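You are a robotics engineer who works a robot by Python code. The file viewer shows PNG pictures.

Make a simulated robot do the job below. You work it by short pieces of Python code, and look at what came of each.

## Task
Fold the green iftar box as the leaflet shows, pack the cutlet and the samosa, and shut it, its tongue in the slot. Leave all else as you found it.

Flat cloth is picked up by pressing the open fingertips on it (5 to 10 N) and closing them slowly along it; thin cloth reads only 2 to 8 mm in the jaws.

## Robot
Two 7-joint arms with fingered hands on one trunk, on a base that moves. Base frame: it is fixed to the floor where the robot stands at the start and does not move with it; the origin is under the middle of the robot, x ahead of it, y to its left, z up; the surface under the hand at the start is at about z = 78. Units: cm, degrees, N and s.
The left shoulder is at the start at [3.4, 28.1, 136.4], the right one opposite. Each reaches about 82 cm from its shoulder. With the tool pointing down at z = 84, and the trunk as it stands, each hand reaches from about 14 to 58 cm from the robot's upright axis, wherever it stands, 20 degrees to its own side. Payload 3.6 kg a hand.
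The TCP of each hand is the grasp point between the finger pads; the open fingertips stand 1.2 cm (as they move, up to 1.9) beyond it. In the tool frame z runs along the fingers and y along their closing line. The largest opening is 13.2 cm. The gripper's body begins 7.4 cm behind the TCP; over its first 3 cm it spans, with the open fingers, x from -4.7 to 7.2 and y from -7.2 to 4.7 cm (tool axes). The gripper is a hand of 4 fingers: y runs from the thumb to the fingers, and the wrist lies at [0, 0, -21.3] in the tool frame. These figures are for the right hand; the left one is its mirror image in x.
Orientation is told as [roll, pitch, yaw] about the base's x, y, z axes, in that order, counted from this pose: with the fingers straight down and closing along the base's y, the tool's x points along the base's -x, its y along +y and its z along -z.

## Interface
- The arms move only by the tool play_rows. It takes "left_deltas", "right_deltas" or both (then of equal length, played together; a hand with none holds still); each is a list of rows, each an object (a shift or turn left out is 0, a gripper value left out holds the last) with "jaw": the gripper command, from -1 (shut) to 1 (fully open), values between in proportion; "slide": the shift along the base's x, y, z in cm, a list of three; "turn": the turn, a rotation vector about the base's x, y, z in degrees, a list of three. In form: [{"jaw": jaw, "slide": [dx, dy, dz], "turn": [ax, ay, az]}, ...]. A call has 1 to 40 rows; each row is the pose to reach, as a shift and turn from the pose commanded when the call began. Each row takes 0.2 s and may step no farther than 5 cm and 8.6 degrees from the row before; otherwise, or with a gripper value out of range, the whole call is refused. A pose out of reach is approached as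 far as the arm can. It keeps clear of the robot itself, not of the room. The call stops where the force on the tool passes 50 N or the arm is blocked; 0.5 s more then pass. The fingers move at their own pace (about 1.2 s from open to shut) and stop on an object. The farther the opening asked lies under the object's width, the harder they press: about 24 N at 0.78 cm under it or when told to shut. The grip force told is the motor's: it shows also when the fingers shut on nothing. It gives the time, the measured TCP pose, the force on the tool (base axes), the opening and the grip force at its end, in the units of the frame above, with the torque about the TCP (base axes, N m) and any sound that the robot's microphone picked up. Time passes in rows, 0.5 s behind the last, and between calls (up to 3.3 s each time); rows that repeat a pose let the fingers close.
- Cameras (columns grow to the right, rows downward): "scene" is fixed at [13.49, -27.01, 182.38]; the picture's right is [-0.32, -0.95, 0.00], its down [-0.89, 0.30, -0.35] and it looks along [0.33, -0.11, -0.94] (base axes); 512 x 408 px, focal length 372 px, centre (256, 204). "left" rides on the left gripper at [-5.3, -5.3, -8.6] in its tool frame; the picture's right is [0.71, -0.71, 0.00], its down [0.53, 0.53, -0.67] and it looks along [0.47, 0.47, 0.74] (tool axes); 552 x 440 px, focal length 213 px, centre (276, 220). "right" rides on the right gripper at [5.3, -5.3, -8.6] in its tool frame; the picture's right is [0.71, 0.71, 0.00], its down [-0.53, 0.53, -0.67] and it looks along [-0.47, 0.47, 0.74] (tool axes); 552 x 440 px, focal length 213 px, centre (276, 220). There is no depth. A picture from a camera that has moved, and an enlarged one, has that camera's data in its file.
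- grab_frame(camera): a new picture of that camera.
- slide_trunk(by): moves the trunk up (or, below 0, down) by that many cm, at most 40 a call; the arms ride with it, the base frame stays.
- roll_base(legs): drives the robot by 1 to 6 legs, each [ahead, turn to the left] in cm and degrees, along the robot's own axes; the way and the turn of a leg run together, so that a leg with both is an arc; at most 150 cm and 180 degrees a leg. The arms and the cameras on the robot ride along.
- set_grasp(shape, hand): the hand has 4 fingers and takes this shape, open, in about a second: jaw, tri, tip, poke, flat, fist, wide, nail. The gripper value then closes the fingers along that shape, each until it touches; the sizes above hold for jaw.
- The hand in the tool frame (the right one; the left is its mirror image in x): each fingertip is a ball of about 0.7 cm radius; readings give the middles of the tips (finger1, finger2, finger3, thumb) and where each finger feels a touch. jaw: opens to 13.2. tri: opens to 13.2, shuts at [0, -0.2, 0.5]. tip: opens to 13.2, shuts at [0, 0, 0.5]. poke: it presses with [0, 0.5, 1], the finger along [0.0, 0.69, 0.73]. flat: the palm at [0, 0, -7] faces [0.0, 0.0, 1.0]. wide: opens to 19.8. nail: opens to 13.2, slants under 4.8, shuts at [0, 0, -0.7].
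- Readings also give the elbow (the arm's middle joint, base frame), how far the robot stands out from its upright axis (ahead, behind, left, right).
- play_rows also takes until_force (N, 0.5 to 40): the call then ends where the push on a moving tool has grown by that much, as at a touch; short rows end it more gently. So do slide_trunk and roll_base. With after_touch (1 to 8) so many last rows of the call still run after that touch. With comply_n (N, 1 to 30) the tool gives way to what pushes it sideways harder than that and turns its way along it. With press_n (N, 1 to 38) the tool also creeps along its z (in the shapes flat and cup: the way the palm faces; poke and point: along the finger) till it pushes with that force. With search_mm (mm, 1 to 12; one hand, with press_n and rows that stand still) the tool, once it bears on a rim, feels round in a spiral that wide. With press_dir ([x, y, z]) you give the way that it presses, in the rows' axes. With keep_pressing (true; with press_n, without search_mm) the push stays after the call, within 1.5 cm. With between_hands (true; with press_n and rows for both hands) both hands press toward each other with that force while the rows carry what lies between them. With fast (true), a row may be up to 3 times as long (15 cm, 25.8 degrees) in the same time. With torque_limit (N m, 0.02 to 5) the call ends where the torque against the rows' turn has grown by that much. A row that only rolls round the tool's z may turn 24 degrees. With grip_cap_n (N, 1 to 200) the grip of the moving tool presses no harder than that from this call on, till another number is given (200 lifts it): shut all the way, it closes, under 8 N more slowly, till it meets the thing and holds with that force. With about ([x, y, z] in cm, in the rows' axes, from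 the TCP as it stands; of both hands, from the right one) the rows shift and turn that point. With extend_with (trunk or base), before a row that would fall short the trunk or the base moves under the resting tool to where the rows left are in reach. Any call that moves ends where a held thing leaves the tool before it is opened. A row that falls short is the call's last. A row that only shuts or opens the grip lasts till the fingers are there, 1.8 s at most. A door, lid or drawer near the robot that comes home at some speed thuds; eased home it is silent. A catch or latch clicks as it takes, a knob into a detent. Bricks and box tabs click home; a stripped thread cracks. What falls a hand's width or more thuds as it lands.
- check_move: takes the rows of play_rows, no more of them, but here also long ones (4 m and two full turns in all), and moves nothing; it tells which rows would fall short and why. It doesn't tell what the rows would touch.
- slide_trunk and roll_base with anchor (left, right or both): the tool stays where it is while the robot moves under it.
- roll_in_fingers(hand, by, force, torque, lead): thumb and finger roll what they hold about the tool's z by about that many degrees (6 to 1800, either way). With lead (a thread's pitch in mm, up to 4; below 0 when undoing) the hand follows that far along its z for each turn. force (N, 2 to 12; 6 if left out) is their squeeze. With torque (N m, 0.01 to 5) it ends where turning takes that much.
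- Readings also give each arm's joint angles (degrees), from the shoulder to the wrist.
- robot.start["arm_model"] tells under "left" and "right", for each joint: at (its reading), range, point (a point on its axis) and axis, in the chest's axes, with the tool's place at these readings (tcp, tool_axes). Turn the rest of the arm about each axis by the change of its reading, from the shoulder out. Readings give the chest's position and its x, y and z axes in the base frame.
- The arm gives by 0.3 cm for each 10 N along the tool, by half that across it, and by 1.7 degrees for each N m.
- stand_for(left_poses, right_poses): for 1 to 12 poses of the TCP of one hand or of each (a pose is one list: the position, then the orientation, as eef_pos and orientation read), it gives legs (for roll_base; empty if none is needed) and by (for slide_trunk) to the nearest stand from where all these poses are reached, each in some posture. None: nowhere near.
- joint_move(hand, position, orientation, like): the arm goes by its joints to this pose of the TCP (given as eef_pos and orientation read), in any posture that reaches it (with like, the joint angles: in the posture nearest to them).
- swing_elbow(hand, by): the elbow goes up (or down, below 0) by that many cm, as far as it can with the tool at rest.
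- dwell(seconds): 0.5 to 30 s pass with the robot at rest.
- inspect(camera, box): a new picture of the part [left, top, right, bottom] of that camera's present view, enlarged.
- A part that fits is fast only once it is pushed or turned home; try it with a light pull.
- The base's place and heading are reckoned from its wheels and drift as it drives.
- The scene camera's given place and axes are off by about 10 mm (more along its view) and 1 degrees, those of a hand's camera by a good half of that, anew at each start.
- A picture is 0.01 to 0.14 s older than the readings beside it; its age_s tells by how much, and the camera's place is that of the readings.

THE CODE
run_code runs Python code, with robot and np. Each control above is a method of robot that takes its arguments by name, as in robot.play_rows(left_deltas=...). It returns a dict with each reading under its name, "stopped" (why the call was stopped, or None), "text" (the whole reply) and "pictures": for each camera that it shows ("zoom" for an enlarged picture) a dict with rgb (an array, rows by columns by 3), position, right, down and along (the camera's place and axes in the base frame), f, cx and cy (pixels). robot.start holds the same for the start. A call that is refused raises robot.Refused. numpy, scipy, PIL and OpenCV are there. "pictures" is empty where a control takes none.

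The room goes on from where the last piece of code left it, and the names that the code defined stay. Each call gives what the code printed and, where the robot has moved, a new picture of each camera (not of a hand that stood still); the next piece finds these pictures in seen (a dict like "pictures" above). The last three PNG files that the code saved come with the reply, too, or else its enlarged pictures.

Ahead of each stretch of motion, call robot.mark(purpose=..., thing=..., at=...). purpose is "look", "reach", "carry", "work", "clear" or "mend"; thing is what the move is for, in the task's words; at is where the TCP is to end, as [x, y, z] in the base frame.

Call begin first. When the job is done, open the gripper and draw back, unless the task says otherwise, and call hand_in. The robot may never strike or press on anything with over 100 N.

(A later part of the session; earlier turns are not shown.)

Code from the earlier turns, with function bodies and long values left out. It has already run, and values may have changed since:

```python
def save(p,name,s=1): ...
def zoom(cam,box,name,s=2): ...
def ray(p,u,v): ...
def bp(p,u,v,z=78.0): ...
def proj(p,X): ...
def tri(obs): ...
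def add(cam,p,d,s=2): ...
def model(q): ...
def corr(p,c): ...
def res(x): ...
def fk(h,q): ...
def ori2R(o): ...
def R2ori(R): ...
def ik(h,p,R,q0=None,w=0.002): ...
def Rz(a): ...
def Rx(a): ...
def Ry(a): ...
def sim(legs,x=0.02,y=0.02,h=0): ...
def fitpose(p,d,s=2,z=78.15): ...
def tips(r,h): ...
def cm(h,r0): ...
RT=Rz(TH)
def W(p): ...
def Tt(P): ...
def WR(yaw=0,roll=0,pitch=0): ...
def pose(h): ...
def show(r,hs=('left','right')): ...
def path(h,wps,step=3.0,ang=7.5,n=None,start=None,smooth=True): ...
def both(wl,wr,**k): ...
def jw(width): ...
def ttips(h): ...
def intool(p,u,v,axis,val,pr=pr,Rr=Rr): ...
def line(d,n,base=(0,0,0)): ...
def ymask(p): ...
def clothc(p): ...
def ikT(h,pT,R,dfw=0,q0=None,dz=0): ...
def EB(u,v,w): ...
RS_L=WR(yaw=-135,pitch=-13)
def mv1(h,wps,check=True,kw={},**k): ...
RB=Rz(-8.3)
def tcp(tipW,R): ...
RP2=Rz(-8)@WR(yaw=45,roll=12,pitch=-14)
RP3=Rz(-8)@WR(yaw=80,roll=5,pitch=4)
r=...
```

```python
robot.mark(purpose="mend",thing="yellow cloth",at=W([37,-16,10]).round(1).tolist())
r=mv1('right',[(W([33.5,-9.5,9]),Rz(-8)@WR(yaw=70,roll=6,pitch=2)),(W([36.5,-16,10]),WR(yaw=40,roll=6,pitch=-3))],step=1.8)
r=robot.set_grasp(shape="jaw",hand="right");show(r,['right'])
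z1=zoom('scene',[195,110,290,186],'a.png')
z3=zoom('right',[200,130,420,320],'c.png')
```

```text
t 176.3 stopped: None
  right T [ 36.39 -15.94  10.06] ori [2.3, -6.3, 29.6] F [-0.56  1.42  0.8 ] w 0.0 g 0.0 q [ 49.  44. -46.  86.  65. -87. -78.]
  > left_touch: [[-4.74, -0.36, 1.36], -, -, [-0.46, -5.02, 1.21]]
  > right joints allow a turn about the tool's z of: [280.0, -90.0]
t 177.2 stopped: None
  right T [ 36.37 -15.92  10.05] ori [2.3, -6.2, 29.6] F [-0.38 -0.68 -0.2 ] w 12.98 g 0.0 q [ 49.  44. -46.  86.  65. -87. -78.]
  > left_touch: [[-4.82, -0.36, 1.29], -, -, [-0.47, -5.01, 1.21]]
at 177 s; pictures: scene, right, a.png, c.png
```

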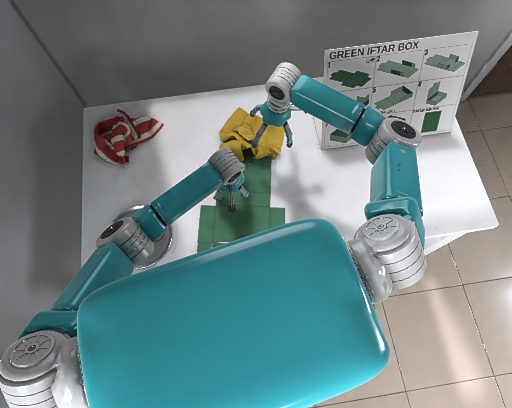

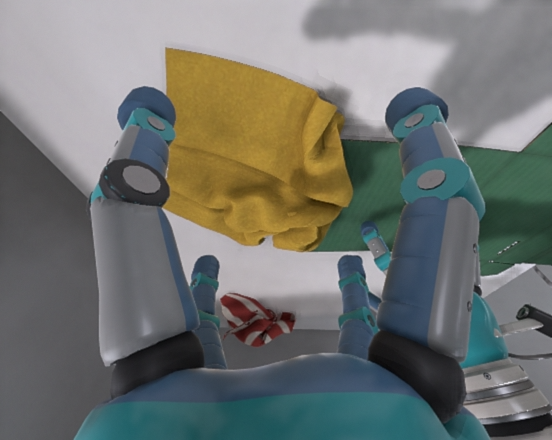

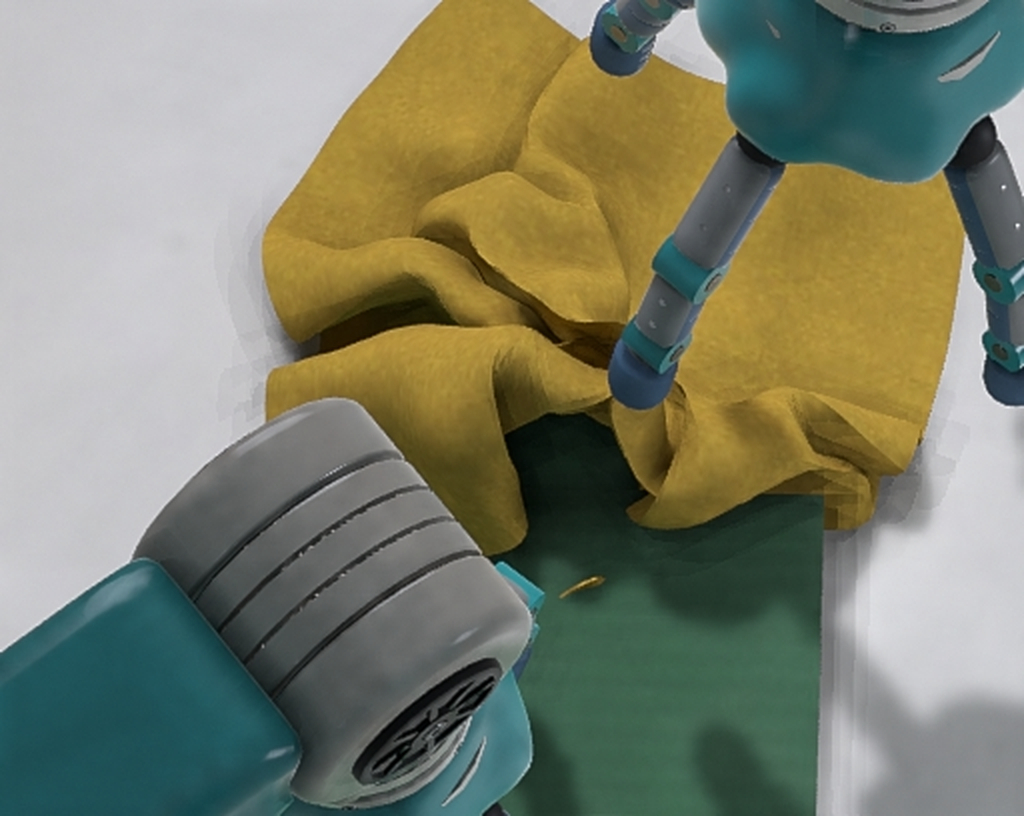

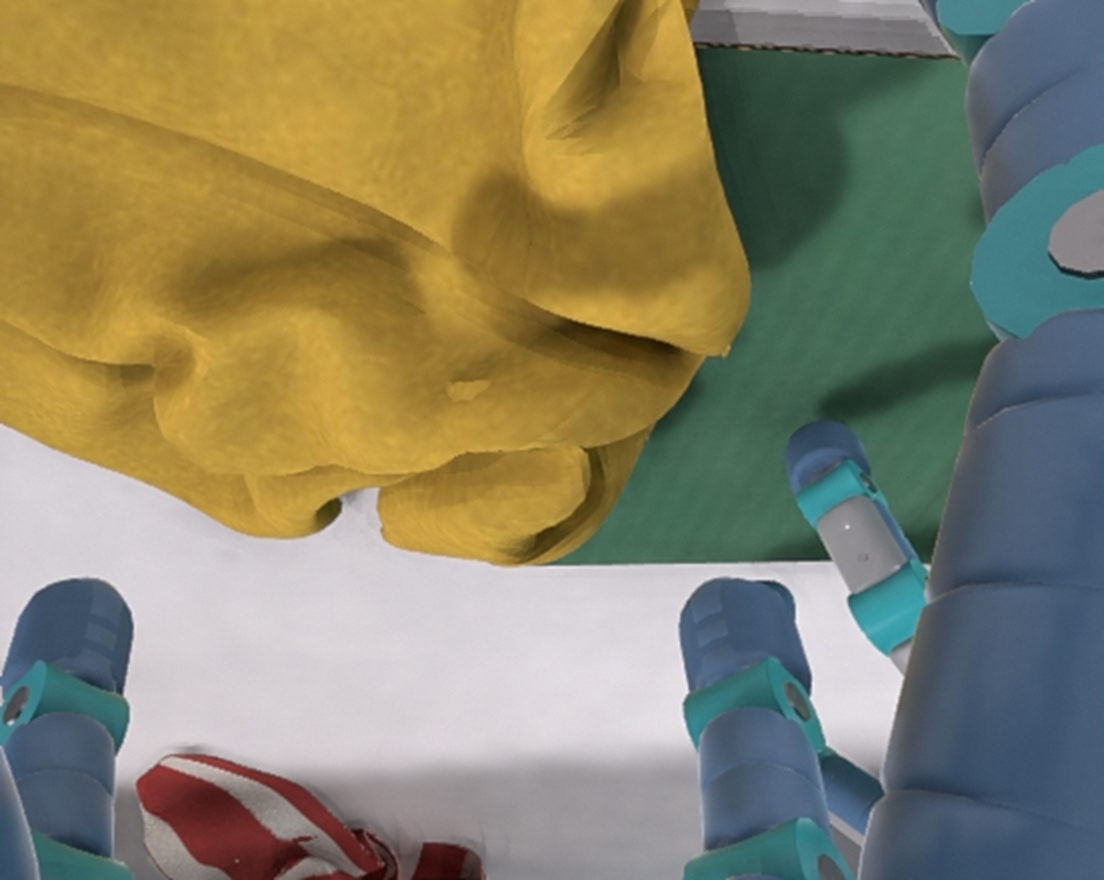

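```python
robot.mark(purpose="mend",thing="yellow cloth",at=EB(3.7,-6.8,1.8).round(1).tolist())
RC7=Rz(-8)@WR(yaw=45,pitch=-3,roll=2)
r=mv1('right',[(EB(3.7,-7.0,7.0),RC7,jw(5)),(EB(3.7,-6.8,4.6),RC7,jw(5)),(EB(3.7,-6.8,2.4),RC7,jw(5))],step=1.2)
r=robot.play_rows(right_deltas=[{'slide':[0,0,0],'jaw':jw(5)}]*2+[{'slide':[0,0,0],'jaw':-1}]*5,press_n=3,press_dir=[0,0,-1]);show(r,['right']);print(ttips('right'))
robot.mark(purpose="mend",thing="yellow cloth",at=EB(5,-13,3.2).round(1).tolist())
r=mv1('right',[(EB(3.0,-8,3.2),None),(EB(3.0,-12,3.4),None),(EB(5,-13,3.4),None)],step=0.45,kw=dict(until_force=4))
z1=zoom('scene',[200,100,310,188],'a.png')
```

```text
t 179.1 stopped: None
  right T [ 36.35 -14.5    2.47] ori [-0.2, -3.3, 27.1] F [-0.39 -0.07  1.1 ] w 4.55 g 0.1 q [ 48.  36. -52.  75.  58. -82. -77.]
  > left_touch: [[-4.83, -0.39, 1.3], -, -, [-0.34, -5.02, 1.1]]
  > right joints allow a turn about the tool's z of: [290.0, -100.0]
t 182.8 stopped: None
  right T [ 36.29 -14.61   2.14] ori [-0.2, -3.4, 27.1] F [-0.64  0.7   2.6 ] w 0.0 g 23.9 q [ 48.  36. -52.  75.  58. -81. -77.]
  > left_mean force: [-1.42, 1.55, 22.19]
  > left_touch: [[-4.78, -0.36, 1.29], -, -, [-0.48, -5.05, 1.28]]
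  > right_mean force: [0.05, 0.09, 1.23]
  > right joints allow a turn about the tool's z of: [290.0, -100.0]
[[ 35.63 -15.07   1.6 ]
 [ 35.95 -14.01   1.32]
 [ 37.16 -13.99   1.53]
 [ 36.78 -15.11   1.66]]
t 186.9 stopped: None
  right T [ 36.74 -20.86   3.08] ori [-0.2, -3.4, 27.1] F [-0.86  0.25  1.1 ] w 0.0 g 24.4 q [ 44.  44. -49.  78.  61. -81. -82.]
  > left_touch: [[-4.73, -0.37, 1.33], -, -, [-0.38, -5.02, 1.24]]
  > right joints allow a turn about the tool's z of: [310.0, -90.0]
at 187 s; pictures: scene, right, a.png
```

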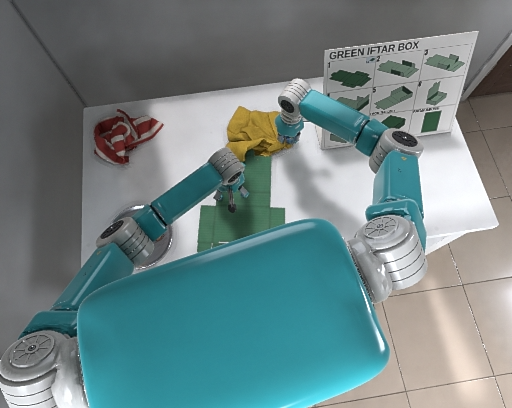

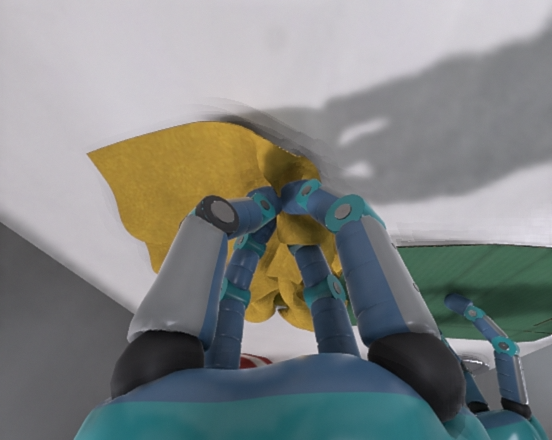

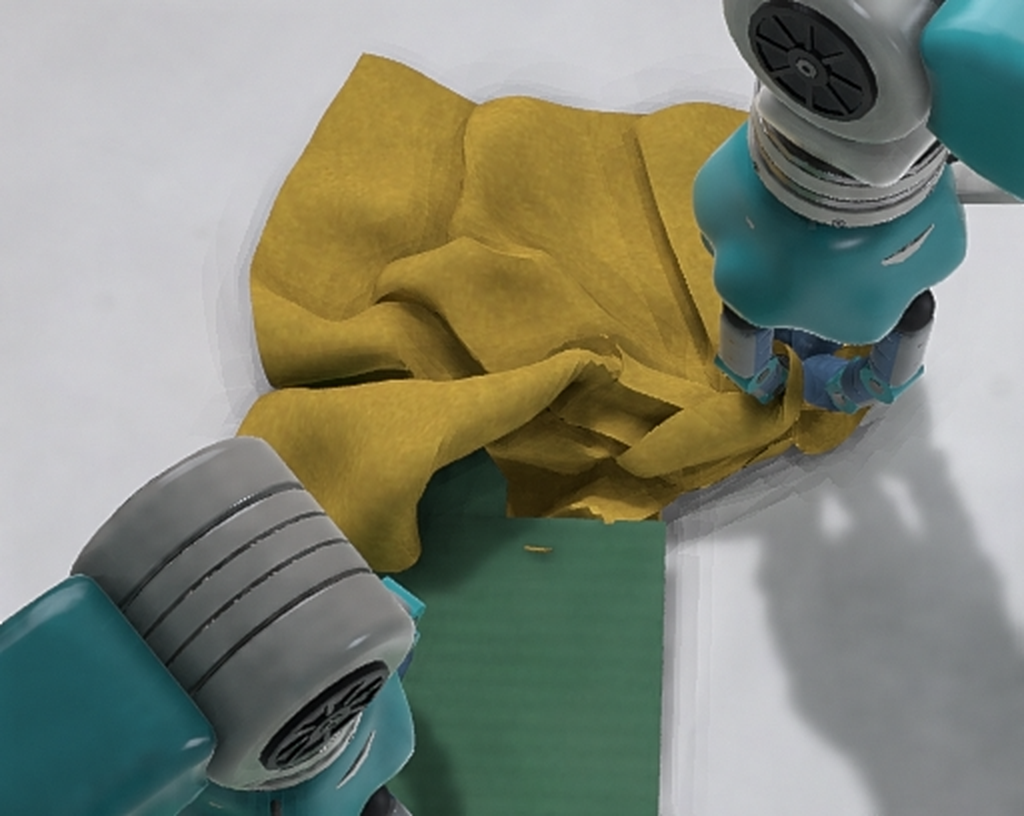

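```python
robot.mark(purpose="mend",thing="yellow cloth",at=W([45,-15,4]).round(1).tolist())
RC8=Rz(-8)@WR(yaw=45,pitch=-14,roll=0)
r=mv1('right',[(W([41.5,-19.5,3.6]),None),(W([45.5,-15.5,4.0]),RC8)],step=0.5,ang=3,kw=dict(until_force=4))
z1=zoom('scene',[190,85,310,181],'a.png')
```

```text
t 192.1 stopped: None
  right T [ 45.39 -15.45   4.01] ori [-10.2, -10.2, 27.0] F [ 0.33 -0.14  0.8 ] w 0.01 g 23.9 q [ 56.  32. -53.  58.  51. -74. -82.]
  > left_touch: [[-4.8, -0.35, 1.22], -, -, [-0.39, -5.04, 1.2]]
  > right joints allow a turn about the tool's z of: [300.0, -90.0]
at 193 s; pictures: scene, right, a.png
```

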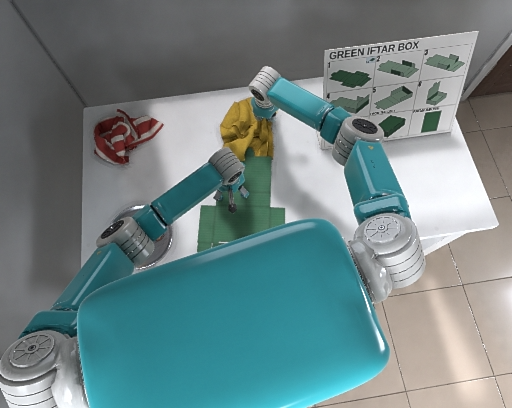

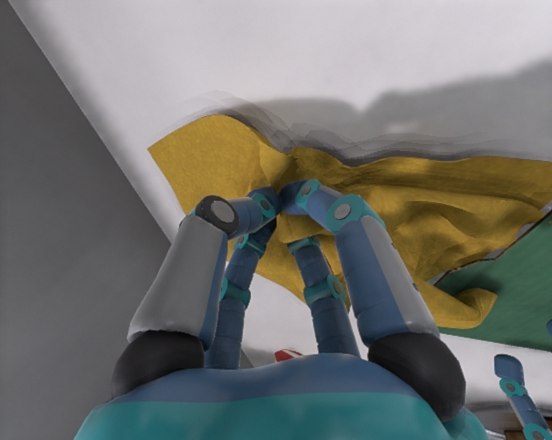

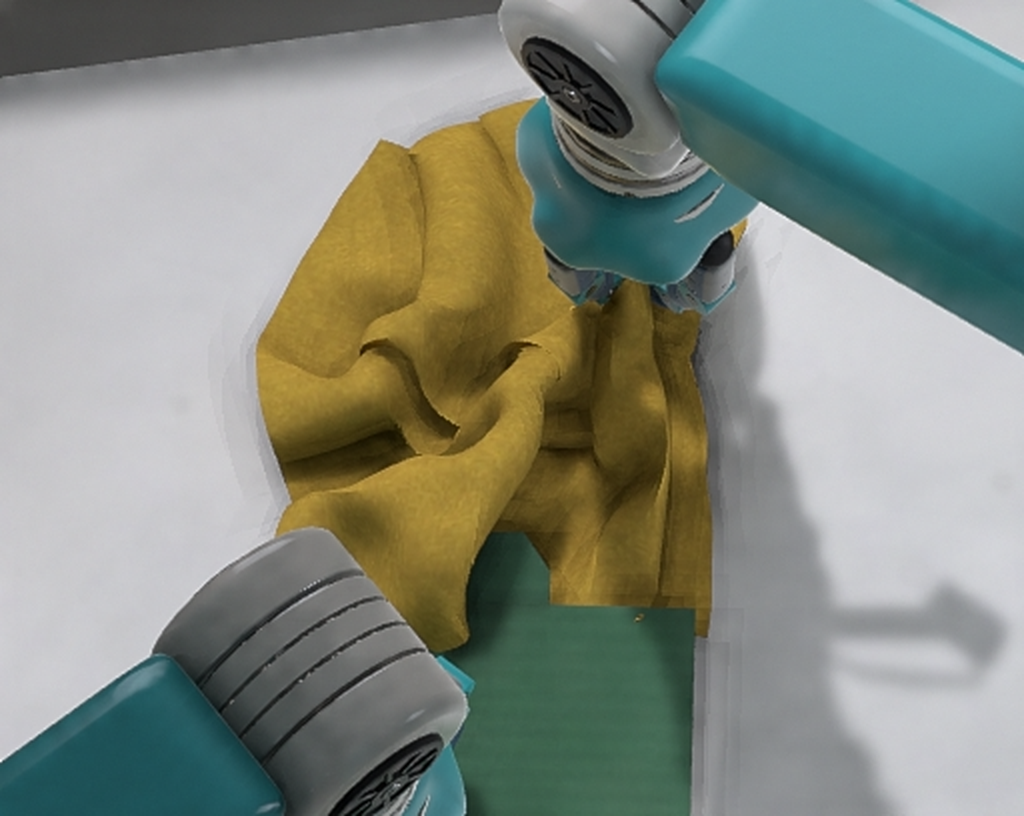

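```python
robot.mark(purpose="mend",thing="yellow cloth",at=W([42,-6,1.9]).round(1).tolist())
r=robot.play_rows(right_deltas=[{'slide':[0,0,0],'jaw':jw(6)}]*2);show(r,['right'])
RC9=Rz(-8)@WR(yaw=45,pitch=-7,roll=2)
r=mv1('right',[(W([45,-14.5,8]),RC8,jw(6)),(W([42.3,-6.5,8.5]),RC9,1),(W([42.3,-6,5.5]),RC9,1),(W([42.3,-6,2.7]),RC9,1)],step=1.6)
print(ttips('right'))
z1=zoom('scene',[190,85,310,181],'a.png')
```

```text
t 195.1 stopped: None
  right T [ 45.35 -15.44   4.02] ori [-10.2, -10.2, 27.0] F [-0.44 -0.38 -0.1 ] w 6.05 g 0.0 q [ 55.  32. -53.  58.  51. -74. -82.]
  > left_mean force: [-1.03, 1.76, 22.56]
  > left_touch: [[-4.82, -0.41, 1.31], -, -, [-0.38, -4.97, 1.14]]
  > right_mean force: [-0.05, -0.02, 0.08]
  > right joints allow a turn about the tool's z of: [300.0, -90.0]
t 197.9 stopped: None
  right T [42.29 -6.15  2.67] ori [-3.8, -6.1, 27.6] F [ 0.48 -0.42 -0.4 ] w 13.15 g 0.0 q [ 60.  19. -53.  47.  54. -76. -82.]
  > left_touch: [[-4.75, -0.4, 1.14], -, -, [-0.37, -5.02, 1.13]]
  > right joints allow a turn about the tool's z of: [280.0, -90.0]
[[ 36.65 -10.64   1.41]
 [ 37.87  -0.3    1.71]
 [ 48.08  -1.67   3.01]
 [ 46.79 -11.93   2.65]]
at 198 s; pictures: scene, right, a.png
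```

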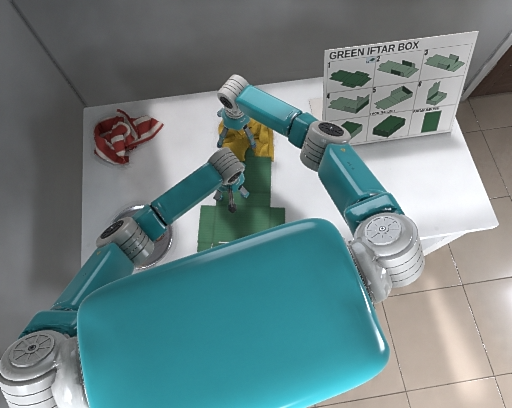

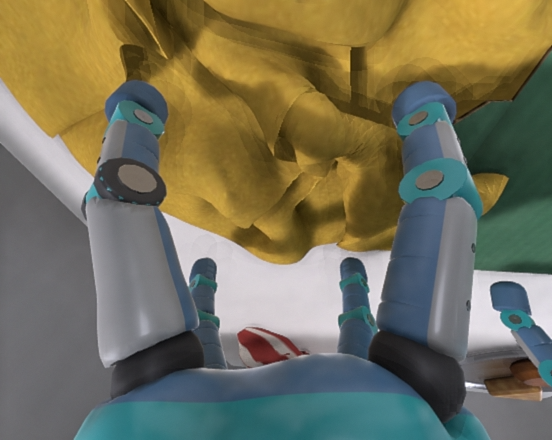

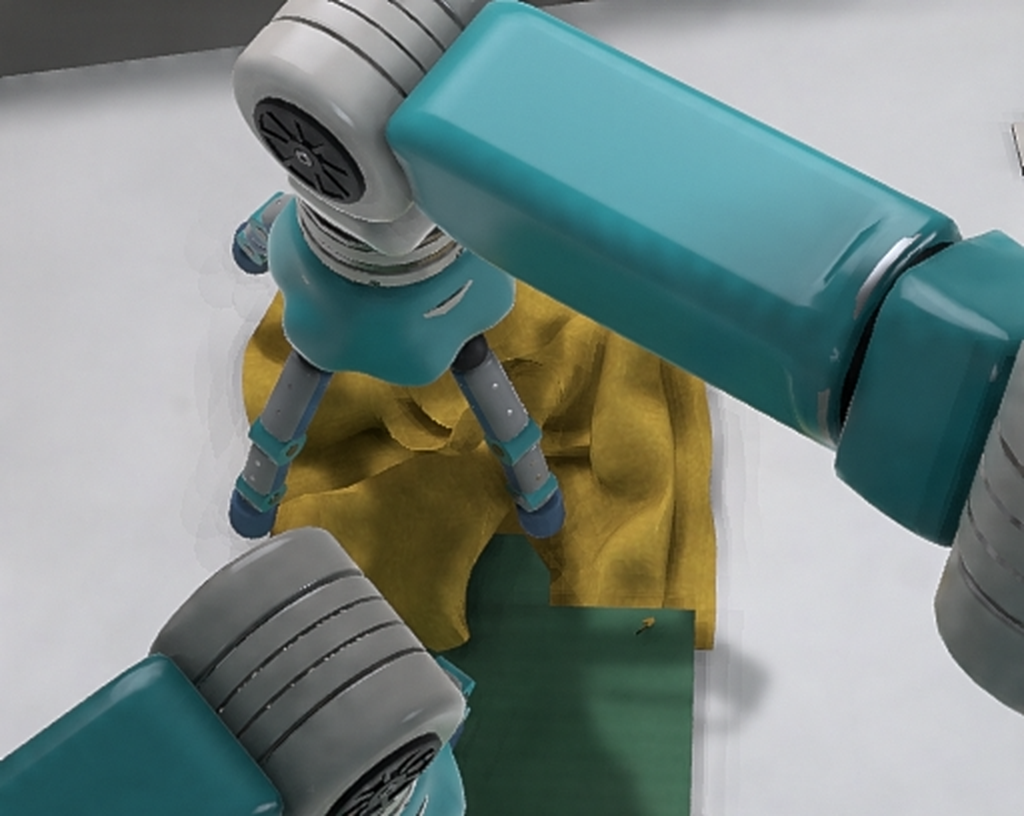

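```python
r=robot.play_rows(right_deltas=[{'slide':[0,0,-0.1*i],'jaw':-1} for i in range(1,8)]+[{'slide':[0,0,-0.7],'jaw':-1}]*2);show(r,['right']);print(ttips('right'))
robot.mark(purpose="mend",thing="yellow cloth",at=W([48,-8,12]).round(1).tolist())
RC10=Rz(-8)@WR(yaw=45,pitch=-25,roll=5)
r=mv1('right',[(W([46,-7.5,4.5]),Rz(-8)@WR(yaw=45,pitch=-18,roll=4)),(W([48.5,-8.5,12]),RC10)],step=0.5,ang=3,kw=dict(until_force=4))
z1=zoom('scene',[190,75,310,171],'a.png')
```

```text
t 200.2 stopped: None
  right T [42.39 -6.07  2.07] ori [-3.8, -6.1, 27.6] F [-0.23  0.16 -0.2 ] w 8.46 g 0.1 q [ 60.  18. -53.  45.  54. -75. -83.]
  > left_mean force: [-0.71, 1.31, 23.06]
  > left_touch: [[-4.78, -0.38, 1.24], -, -, [-0.42, -4.94, 1.27]]
  > right_mean force: [-0.19, -0.1, 0.08]
  > right joints allow a turn about the tool's z of: [270.0, -90.0]
[[ 38.77  -8.94   1.04]
 [ 39.46  -2.13   1.14]
 [ 45.79  -3.46   2.02]
 [ 45.54 -10.     1.95]]
t 204.0 stopped: stopped in row 13 (right hand): the force on the tool changed by as much as was asked; the commanded pose now lies on the row's line, as far along as the tool got
  right T [46.35 -7.7   4.98] ori [-10.6, -16.1, 28.5] F [-3.79  0.73 -0.4 ] w 0.02 g 24.5 q [ 59.  24. -53.  54.  47. -70. -78.]
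  > left_touch: [[-4.76, -0.45, 1.16], -, -, [-0.35, -4.99, 1.11]]
  > right joints allow a turn about the tool's z of: [280.0, -100.0]
  > stopped in row 13 (right hand): the force on the tool changed by as much as was asked; the commanded pose now lies on the row's line, as far along as the tool got
at 204 s; pictures: scene, right, a.png
```

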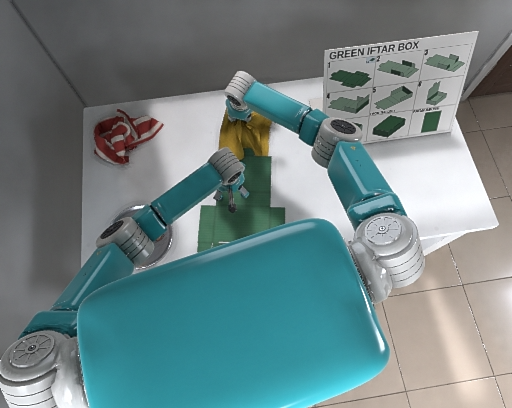

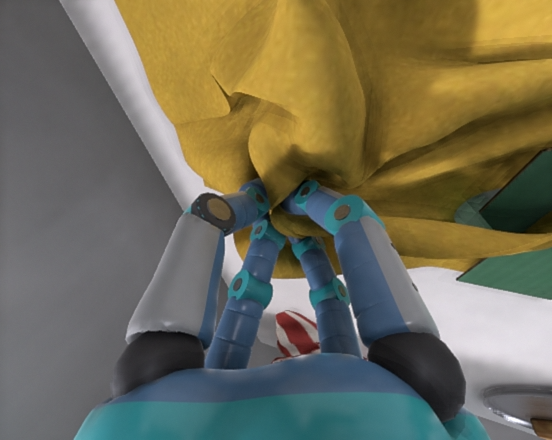

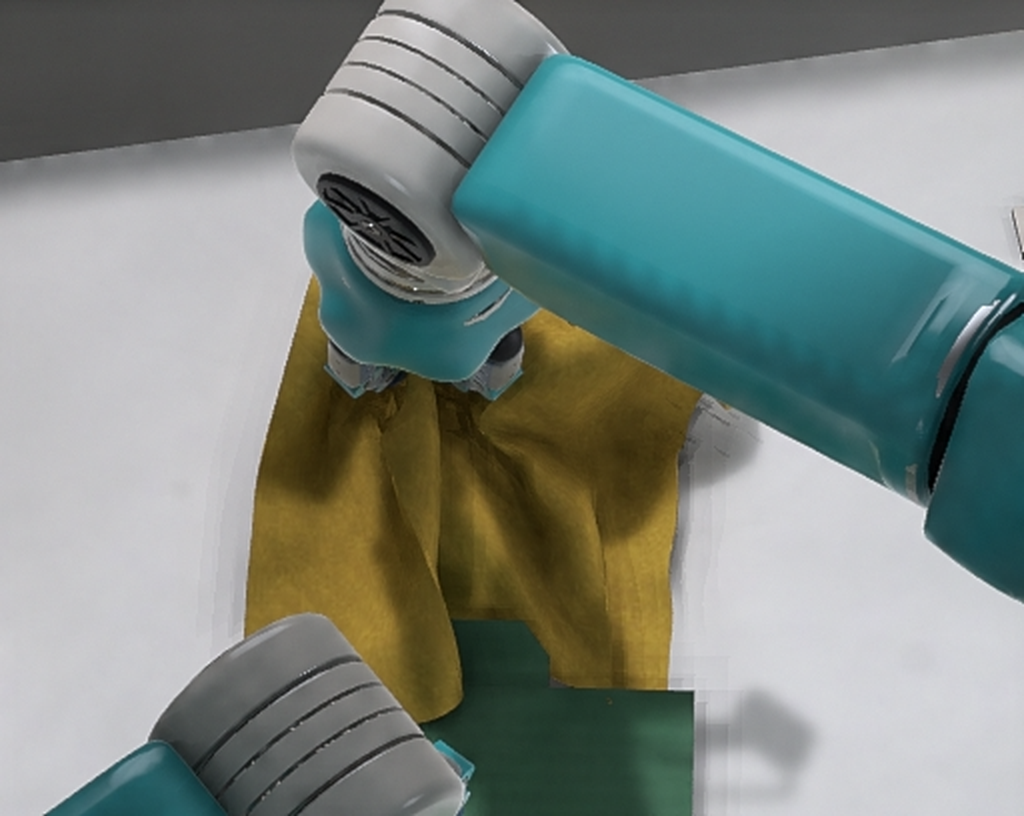

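```python
z1=zoom('scene',[205,120,290,188],'a.png')
z2=zoom('left',[130,200,350,340],'b.png')
z3=zoom('right',[400,130,552,310],'c.png')
```

```text
at 204 s; pictures: a.png, b.png, c.png
```

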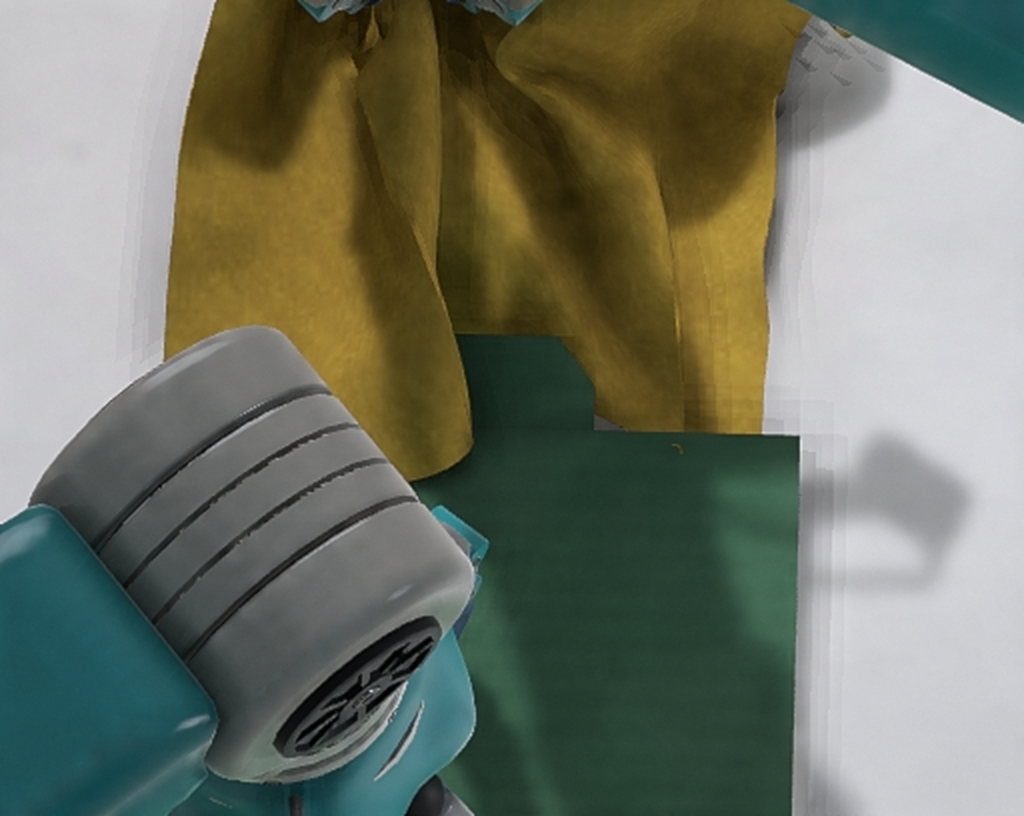

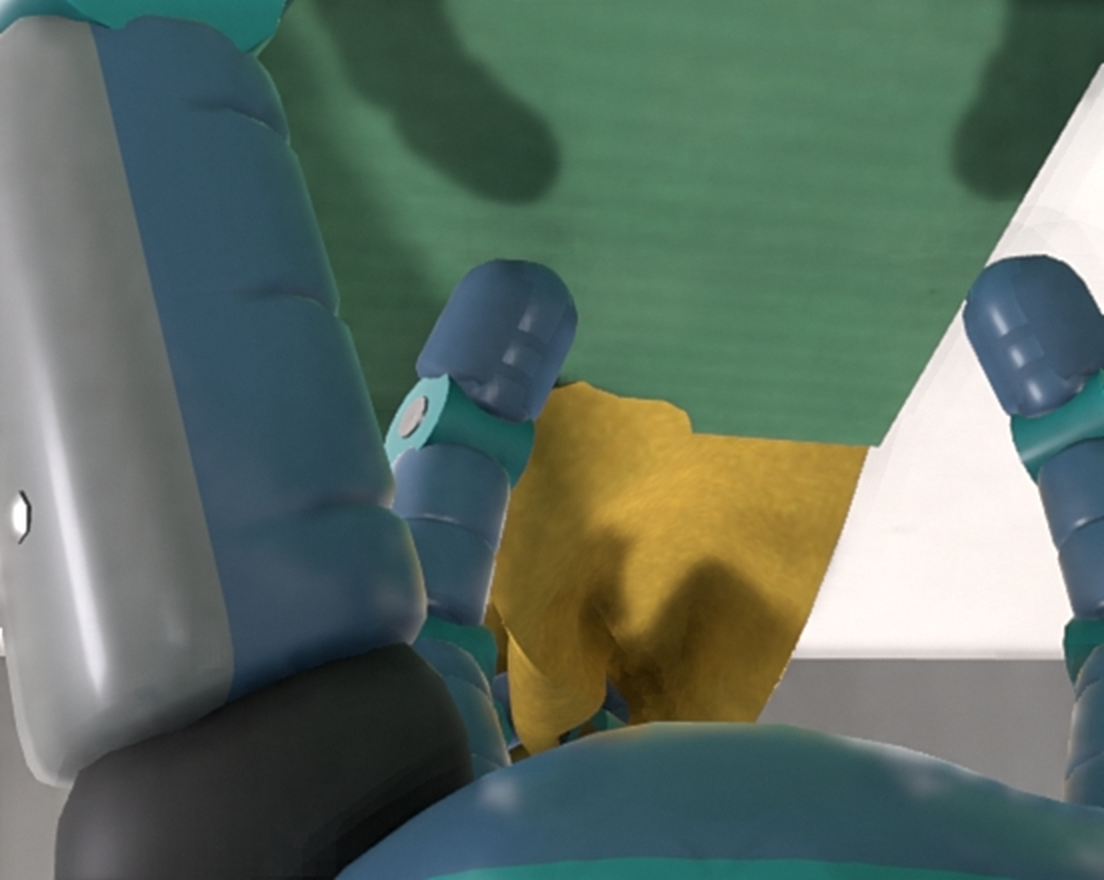

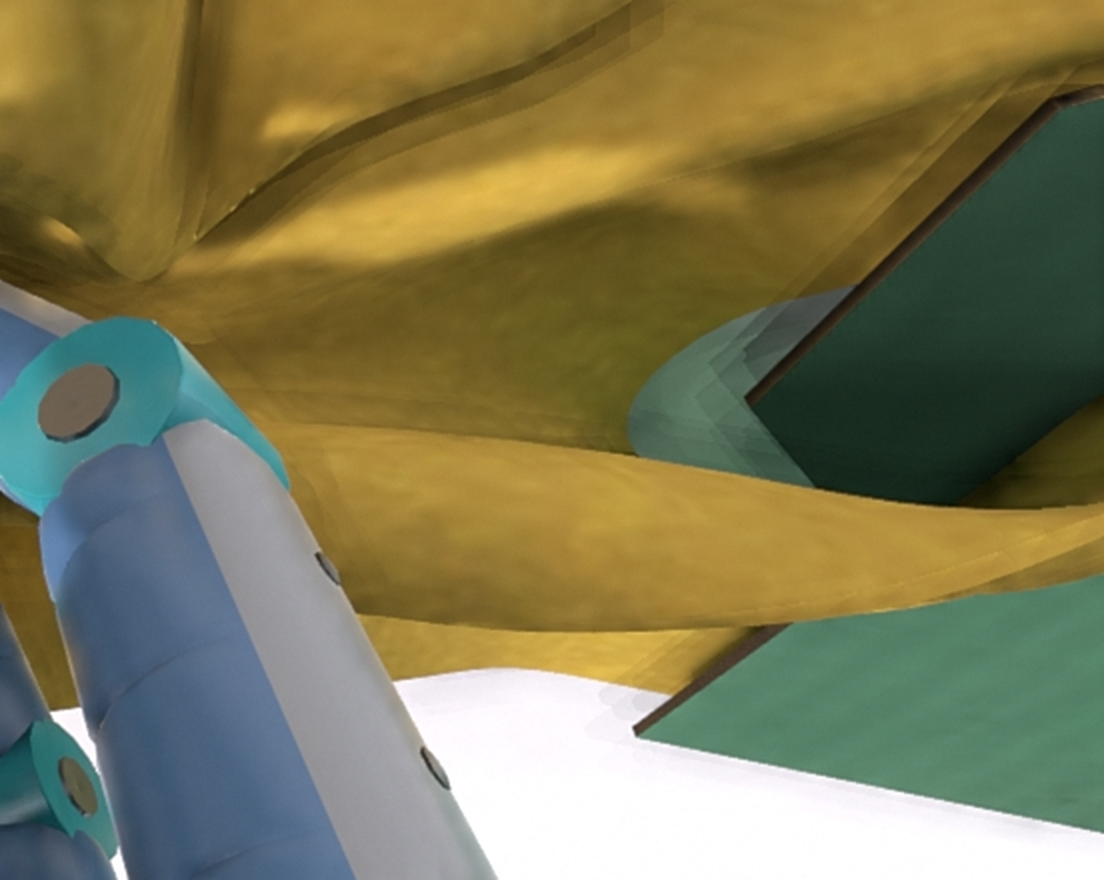

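```python
robot.mark(purpose="mend",thing="yellow cloth",at=W([43.5,6.5,5]).round(1).tolist())
RC11=WR(yaw=45,pitch=-25,roll=14)
r=mv1('right',[(W([45.3,-5,5]),None),(W([43.8,1.5,5]),WR(yaw=42,pitch=-22,roll=10)),(W([43.5,6.5,5]),RC11)],step=0.5,ang=3,kw=dict(until_force=6))
z1=zoom('scene',[180,85,290,173],'a.png')
z2=zoom('left',[130,200,400,360],'b.png')
```

```text
t 211.0 stopped: None
  right T [43.59  6.45  5.02] ori [-9.5, -27.0, 40.2] F [-3.52 -4.1  -0.7 ] w 0.02 g 23.8 q [ 60.  12. -55.  51.  42. -58. -78.]
  > left_touch: [[-4.66, -0.35, 1.29], -, -, [-0.41, -5.1, 1.25]]
  > right joints allow a turn about the tool's z of: [160.0, -100.0]
at 211 s; pictures: scene, right, a.png, b.png
```

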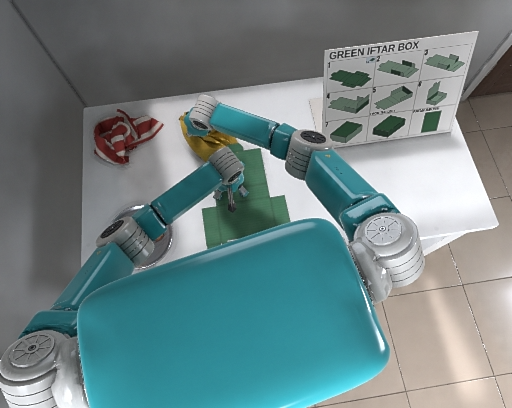

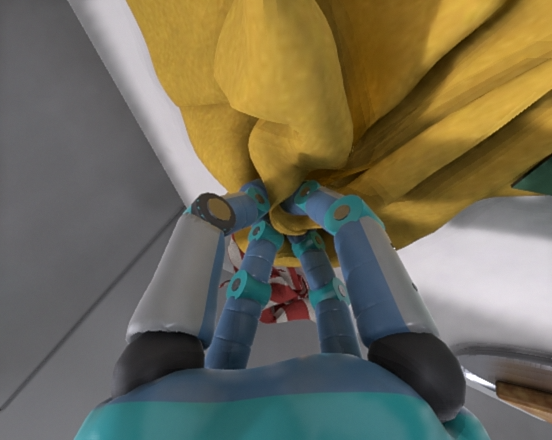

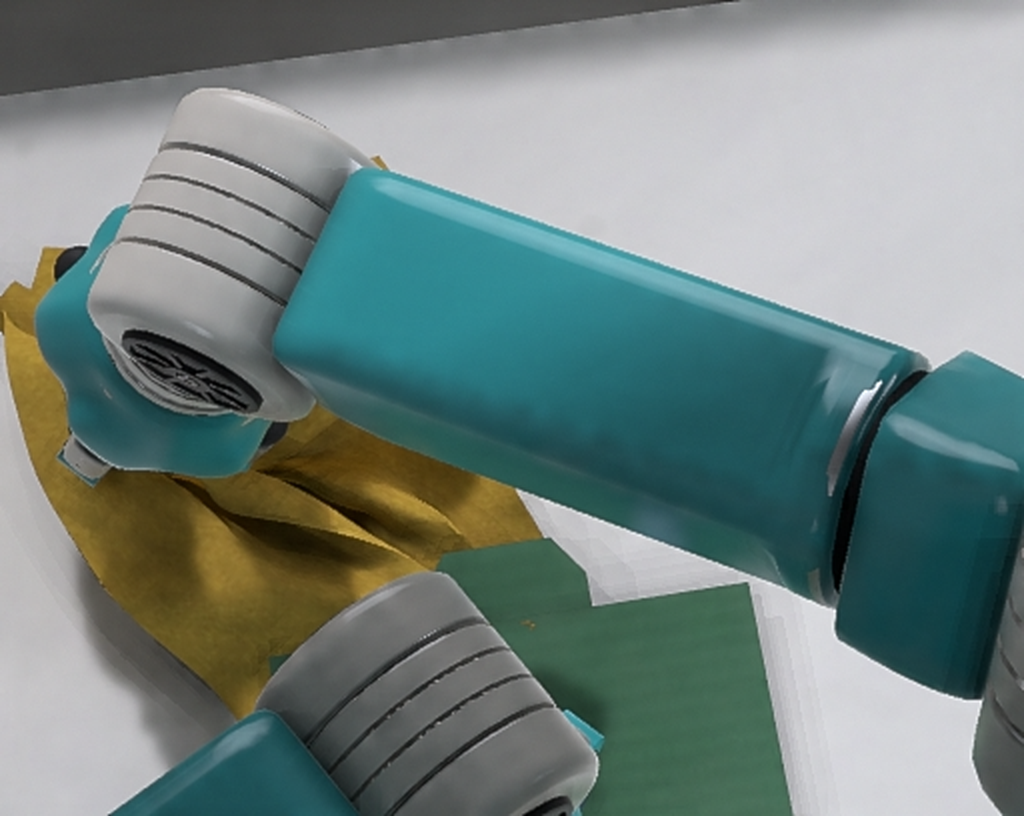

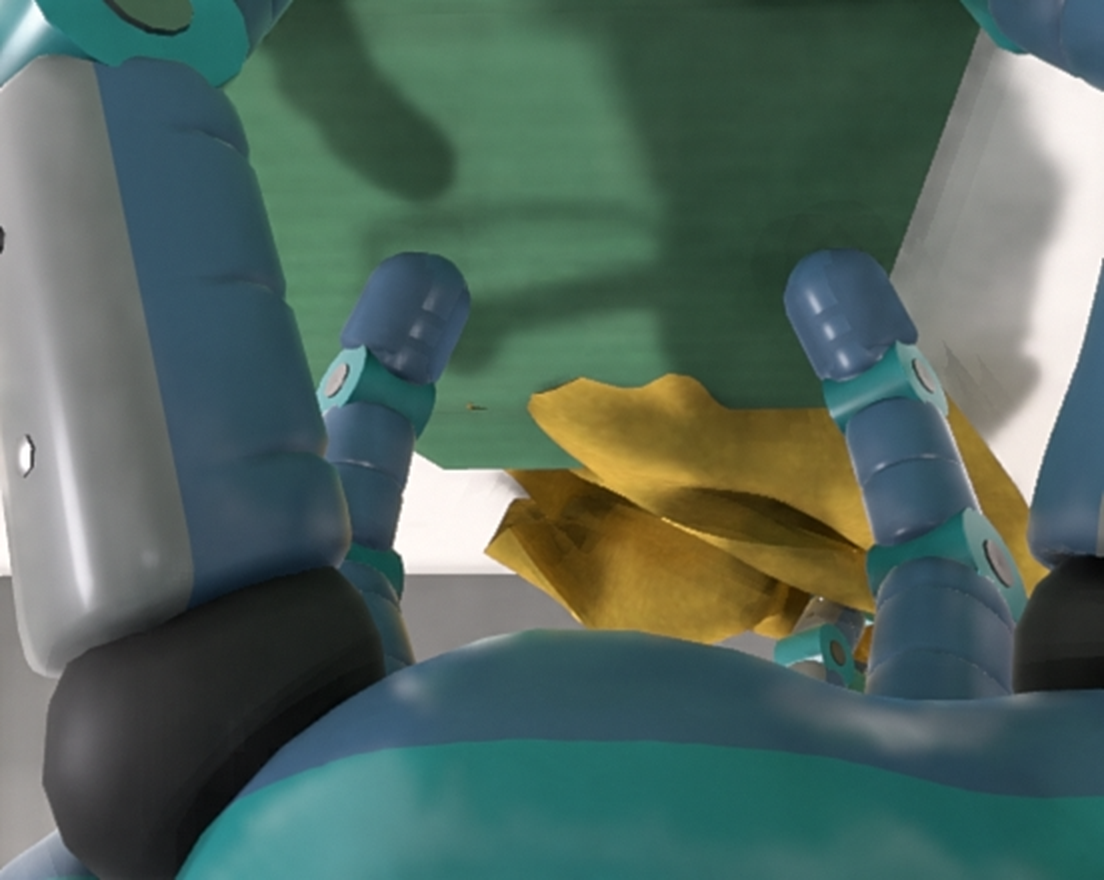

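```python
z1=zoom('scene',[195,120,280,188],'a.png')
z2=zoom('left',[225,245,345,325],'b.png')
z3=zoom('right',[400,60,552,240],'c.png')
g=robot.grab_frame(camera='left');Lp=g['pictures']['left']
```

```text
at 211 s; pictures: a.png, b.png, c.png
```

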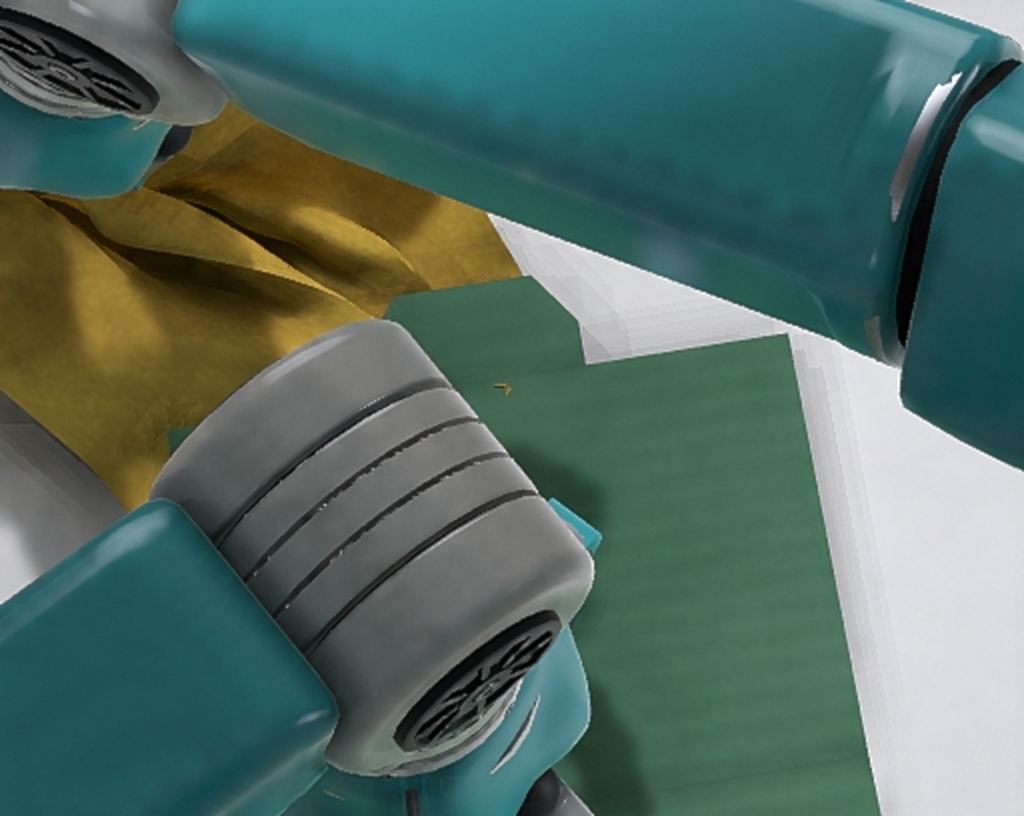

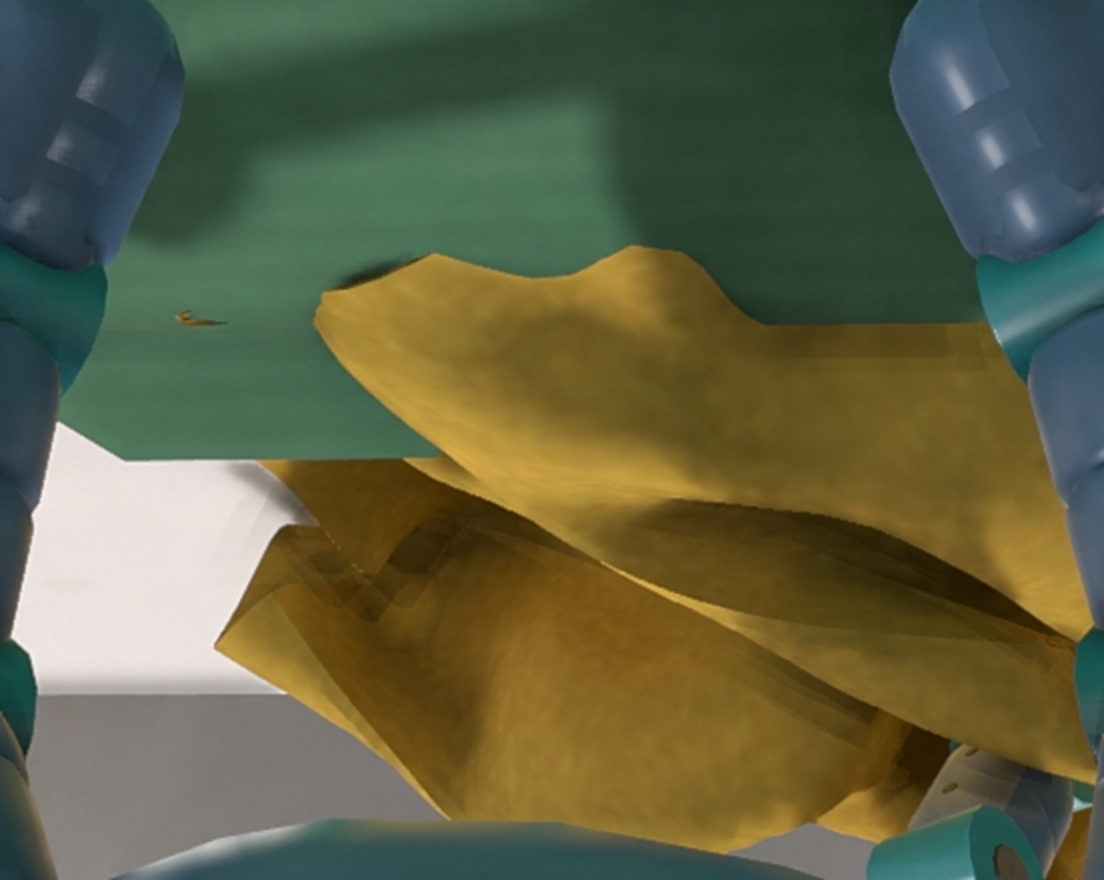

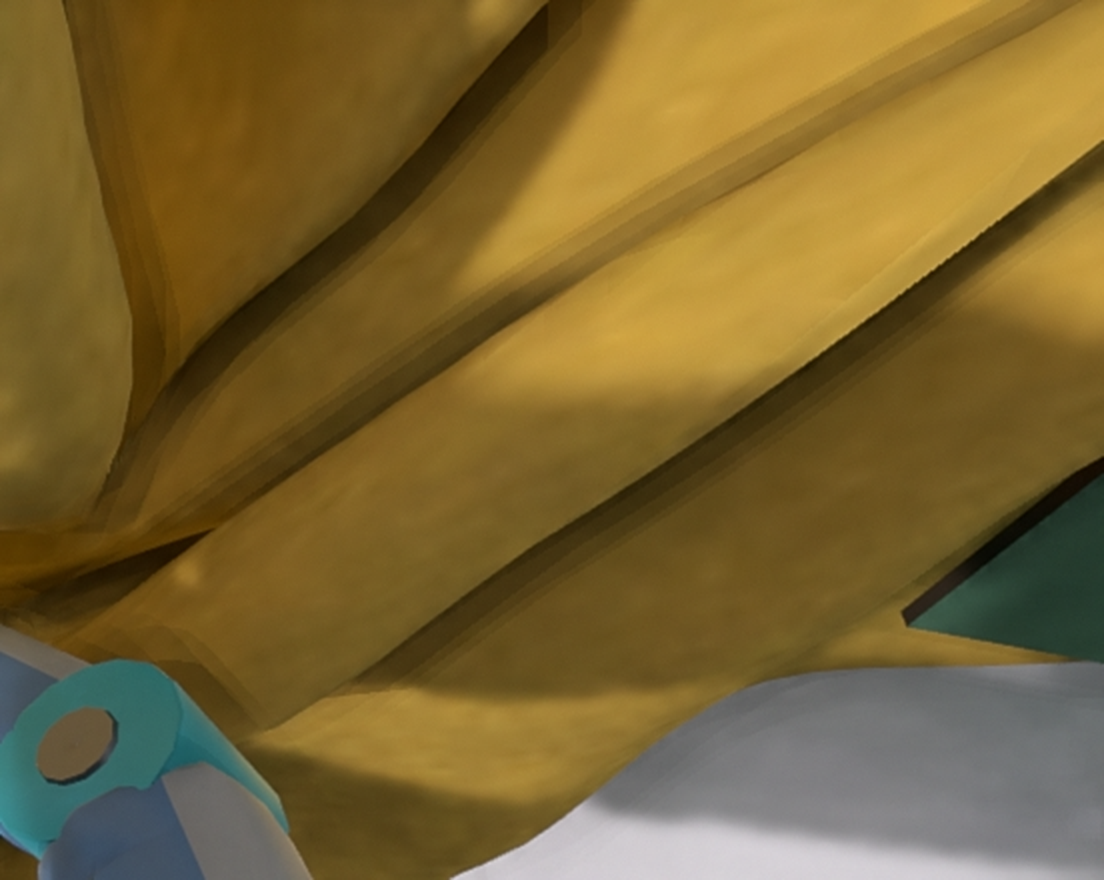

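```python
robot.mark(purpose="mend",thing="yellow cloth",at=W([11,-0.5,2.2]).round(1).tolist())
r=mv1('right',[(W([42.3,5.6,4.5]),None)],step=0.7)
r=robot.play_rows(left_deltas=[{'slide':[0,0,0]}]*5,press_n=2,press_dir=[0,0,-1]);show(r,['left'])
RH2=WR(yaw=-135,roll=-16)
r=mv1('left',[(W([23,-1.7,4.2]),RS_L),(W([13.5,-1.5,4.0]),RH2),(W([12.5,-1.5,2.7]),RH2)],step=1.8)
if r['stopped'] is None:
    r=robot.play_rows(left_deltas=[{'slide':[0,0,0]}]*6,press_n=32,press_dir=[0,0,-1],keep_pressing=True);show(r,['left']);print(ttips('left'))
z1=zoom('scene',[170,100,280,188],'a.png')
```

```text
t 212.2 stopped: None
  right T [42.27  5.59  4.53] ori [-9.5, -27.3, 40.1] F [-0.97 -0.79  0.5 ] w 0.02 g 23.8 q [ 58.  14. -56.  58.  40. -59. -75.]
  > left_touch: [[-4.75, -0.43, 1.06], -, -, [-0.36, -5.07, 1.24]]
  > right joints allow a turn about the tool's z of: [150.0, -110.0]
t 213.8 stopped: None
  left T [24.18 -1.74  2.35] ori [9.5, 8.9, -144.8] F [0.67 0.22 0.8 ] w 8.24 g 0.1 q [ 53.  -8. -60.  64.  30. -86.  15.]
  > left_mean force: [1.19, 1.29, 6.01]
  > left_touch: [[-5.38, -0.47, 1.35], -, -, -]
  > right_mean force: [-0.46, -0.42, 0.03]
  > left joints allow a turn about the tool's z of: [210.0, 0.0]
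t 216.1 stopped: None
  left T [12.43 -1.5   2.5 ] ori [11.0, -11.1, -146.4] F [-0.08  1.    0.4 ] w 8.04 g 0.1 q [ 36.   2. -57.  92.  39. -92.  17.]
  > left joints allow a turn about the tool's z of: [220.0, -40.0]
t 217.5 stopped: None
  left T [12.6  -1.63  2.24] ori [10.1, -10.1, -146.3] F [-2.24  3.35 32.4 ] w 7.94 g 0.0 q [ 36.   1. -57.  90.  38. -92.  17.]
  > left_mean force: [-0.52, 2.8, 21.4]
  > left_touch: [-, -, [4.68, -0.43, 1.16], [0.39, -5.03, 1.17]]
  > right_mean force: [-0.18, 0.17, 0.13]
  > left joints allow a turn about the tool's z of: [220.0, -40.0]
[[ 9.33 -4.94  2.53]
 [15.92 -5.01  2.5 ]
 [15.9   1.41  1.1 ]
 [ 9.3   1.51  0.9 ]]
at 218 s; pictures: scene, right, left, a.png
```

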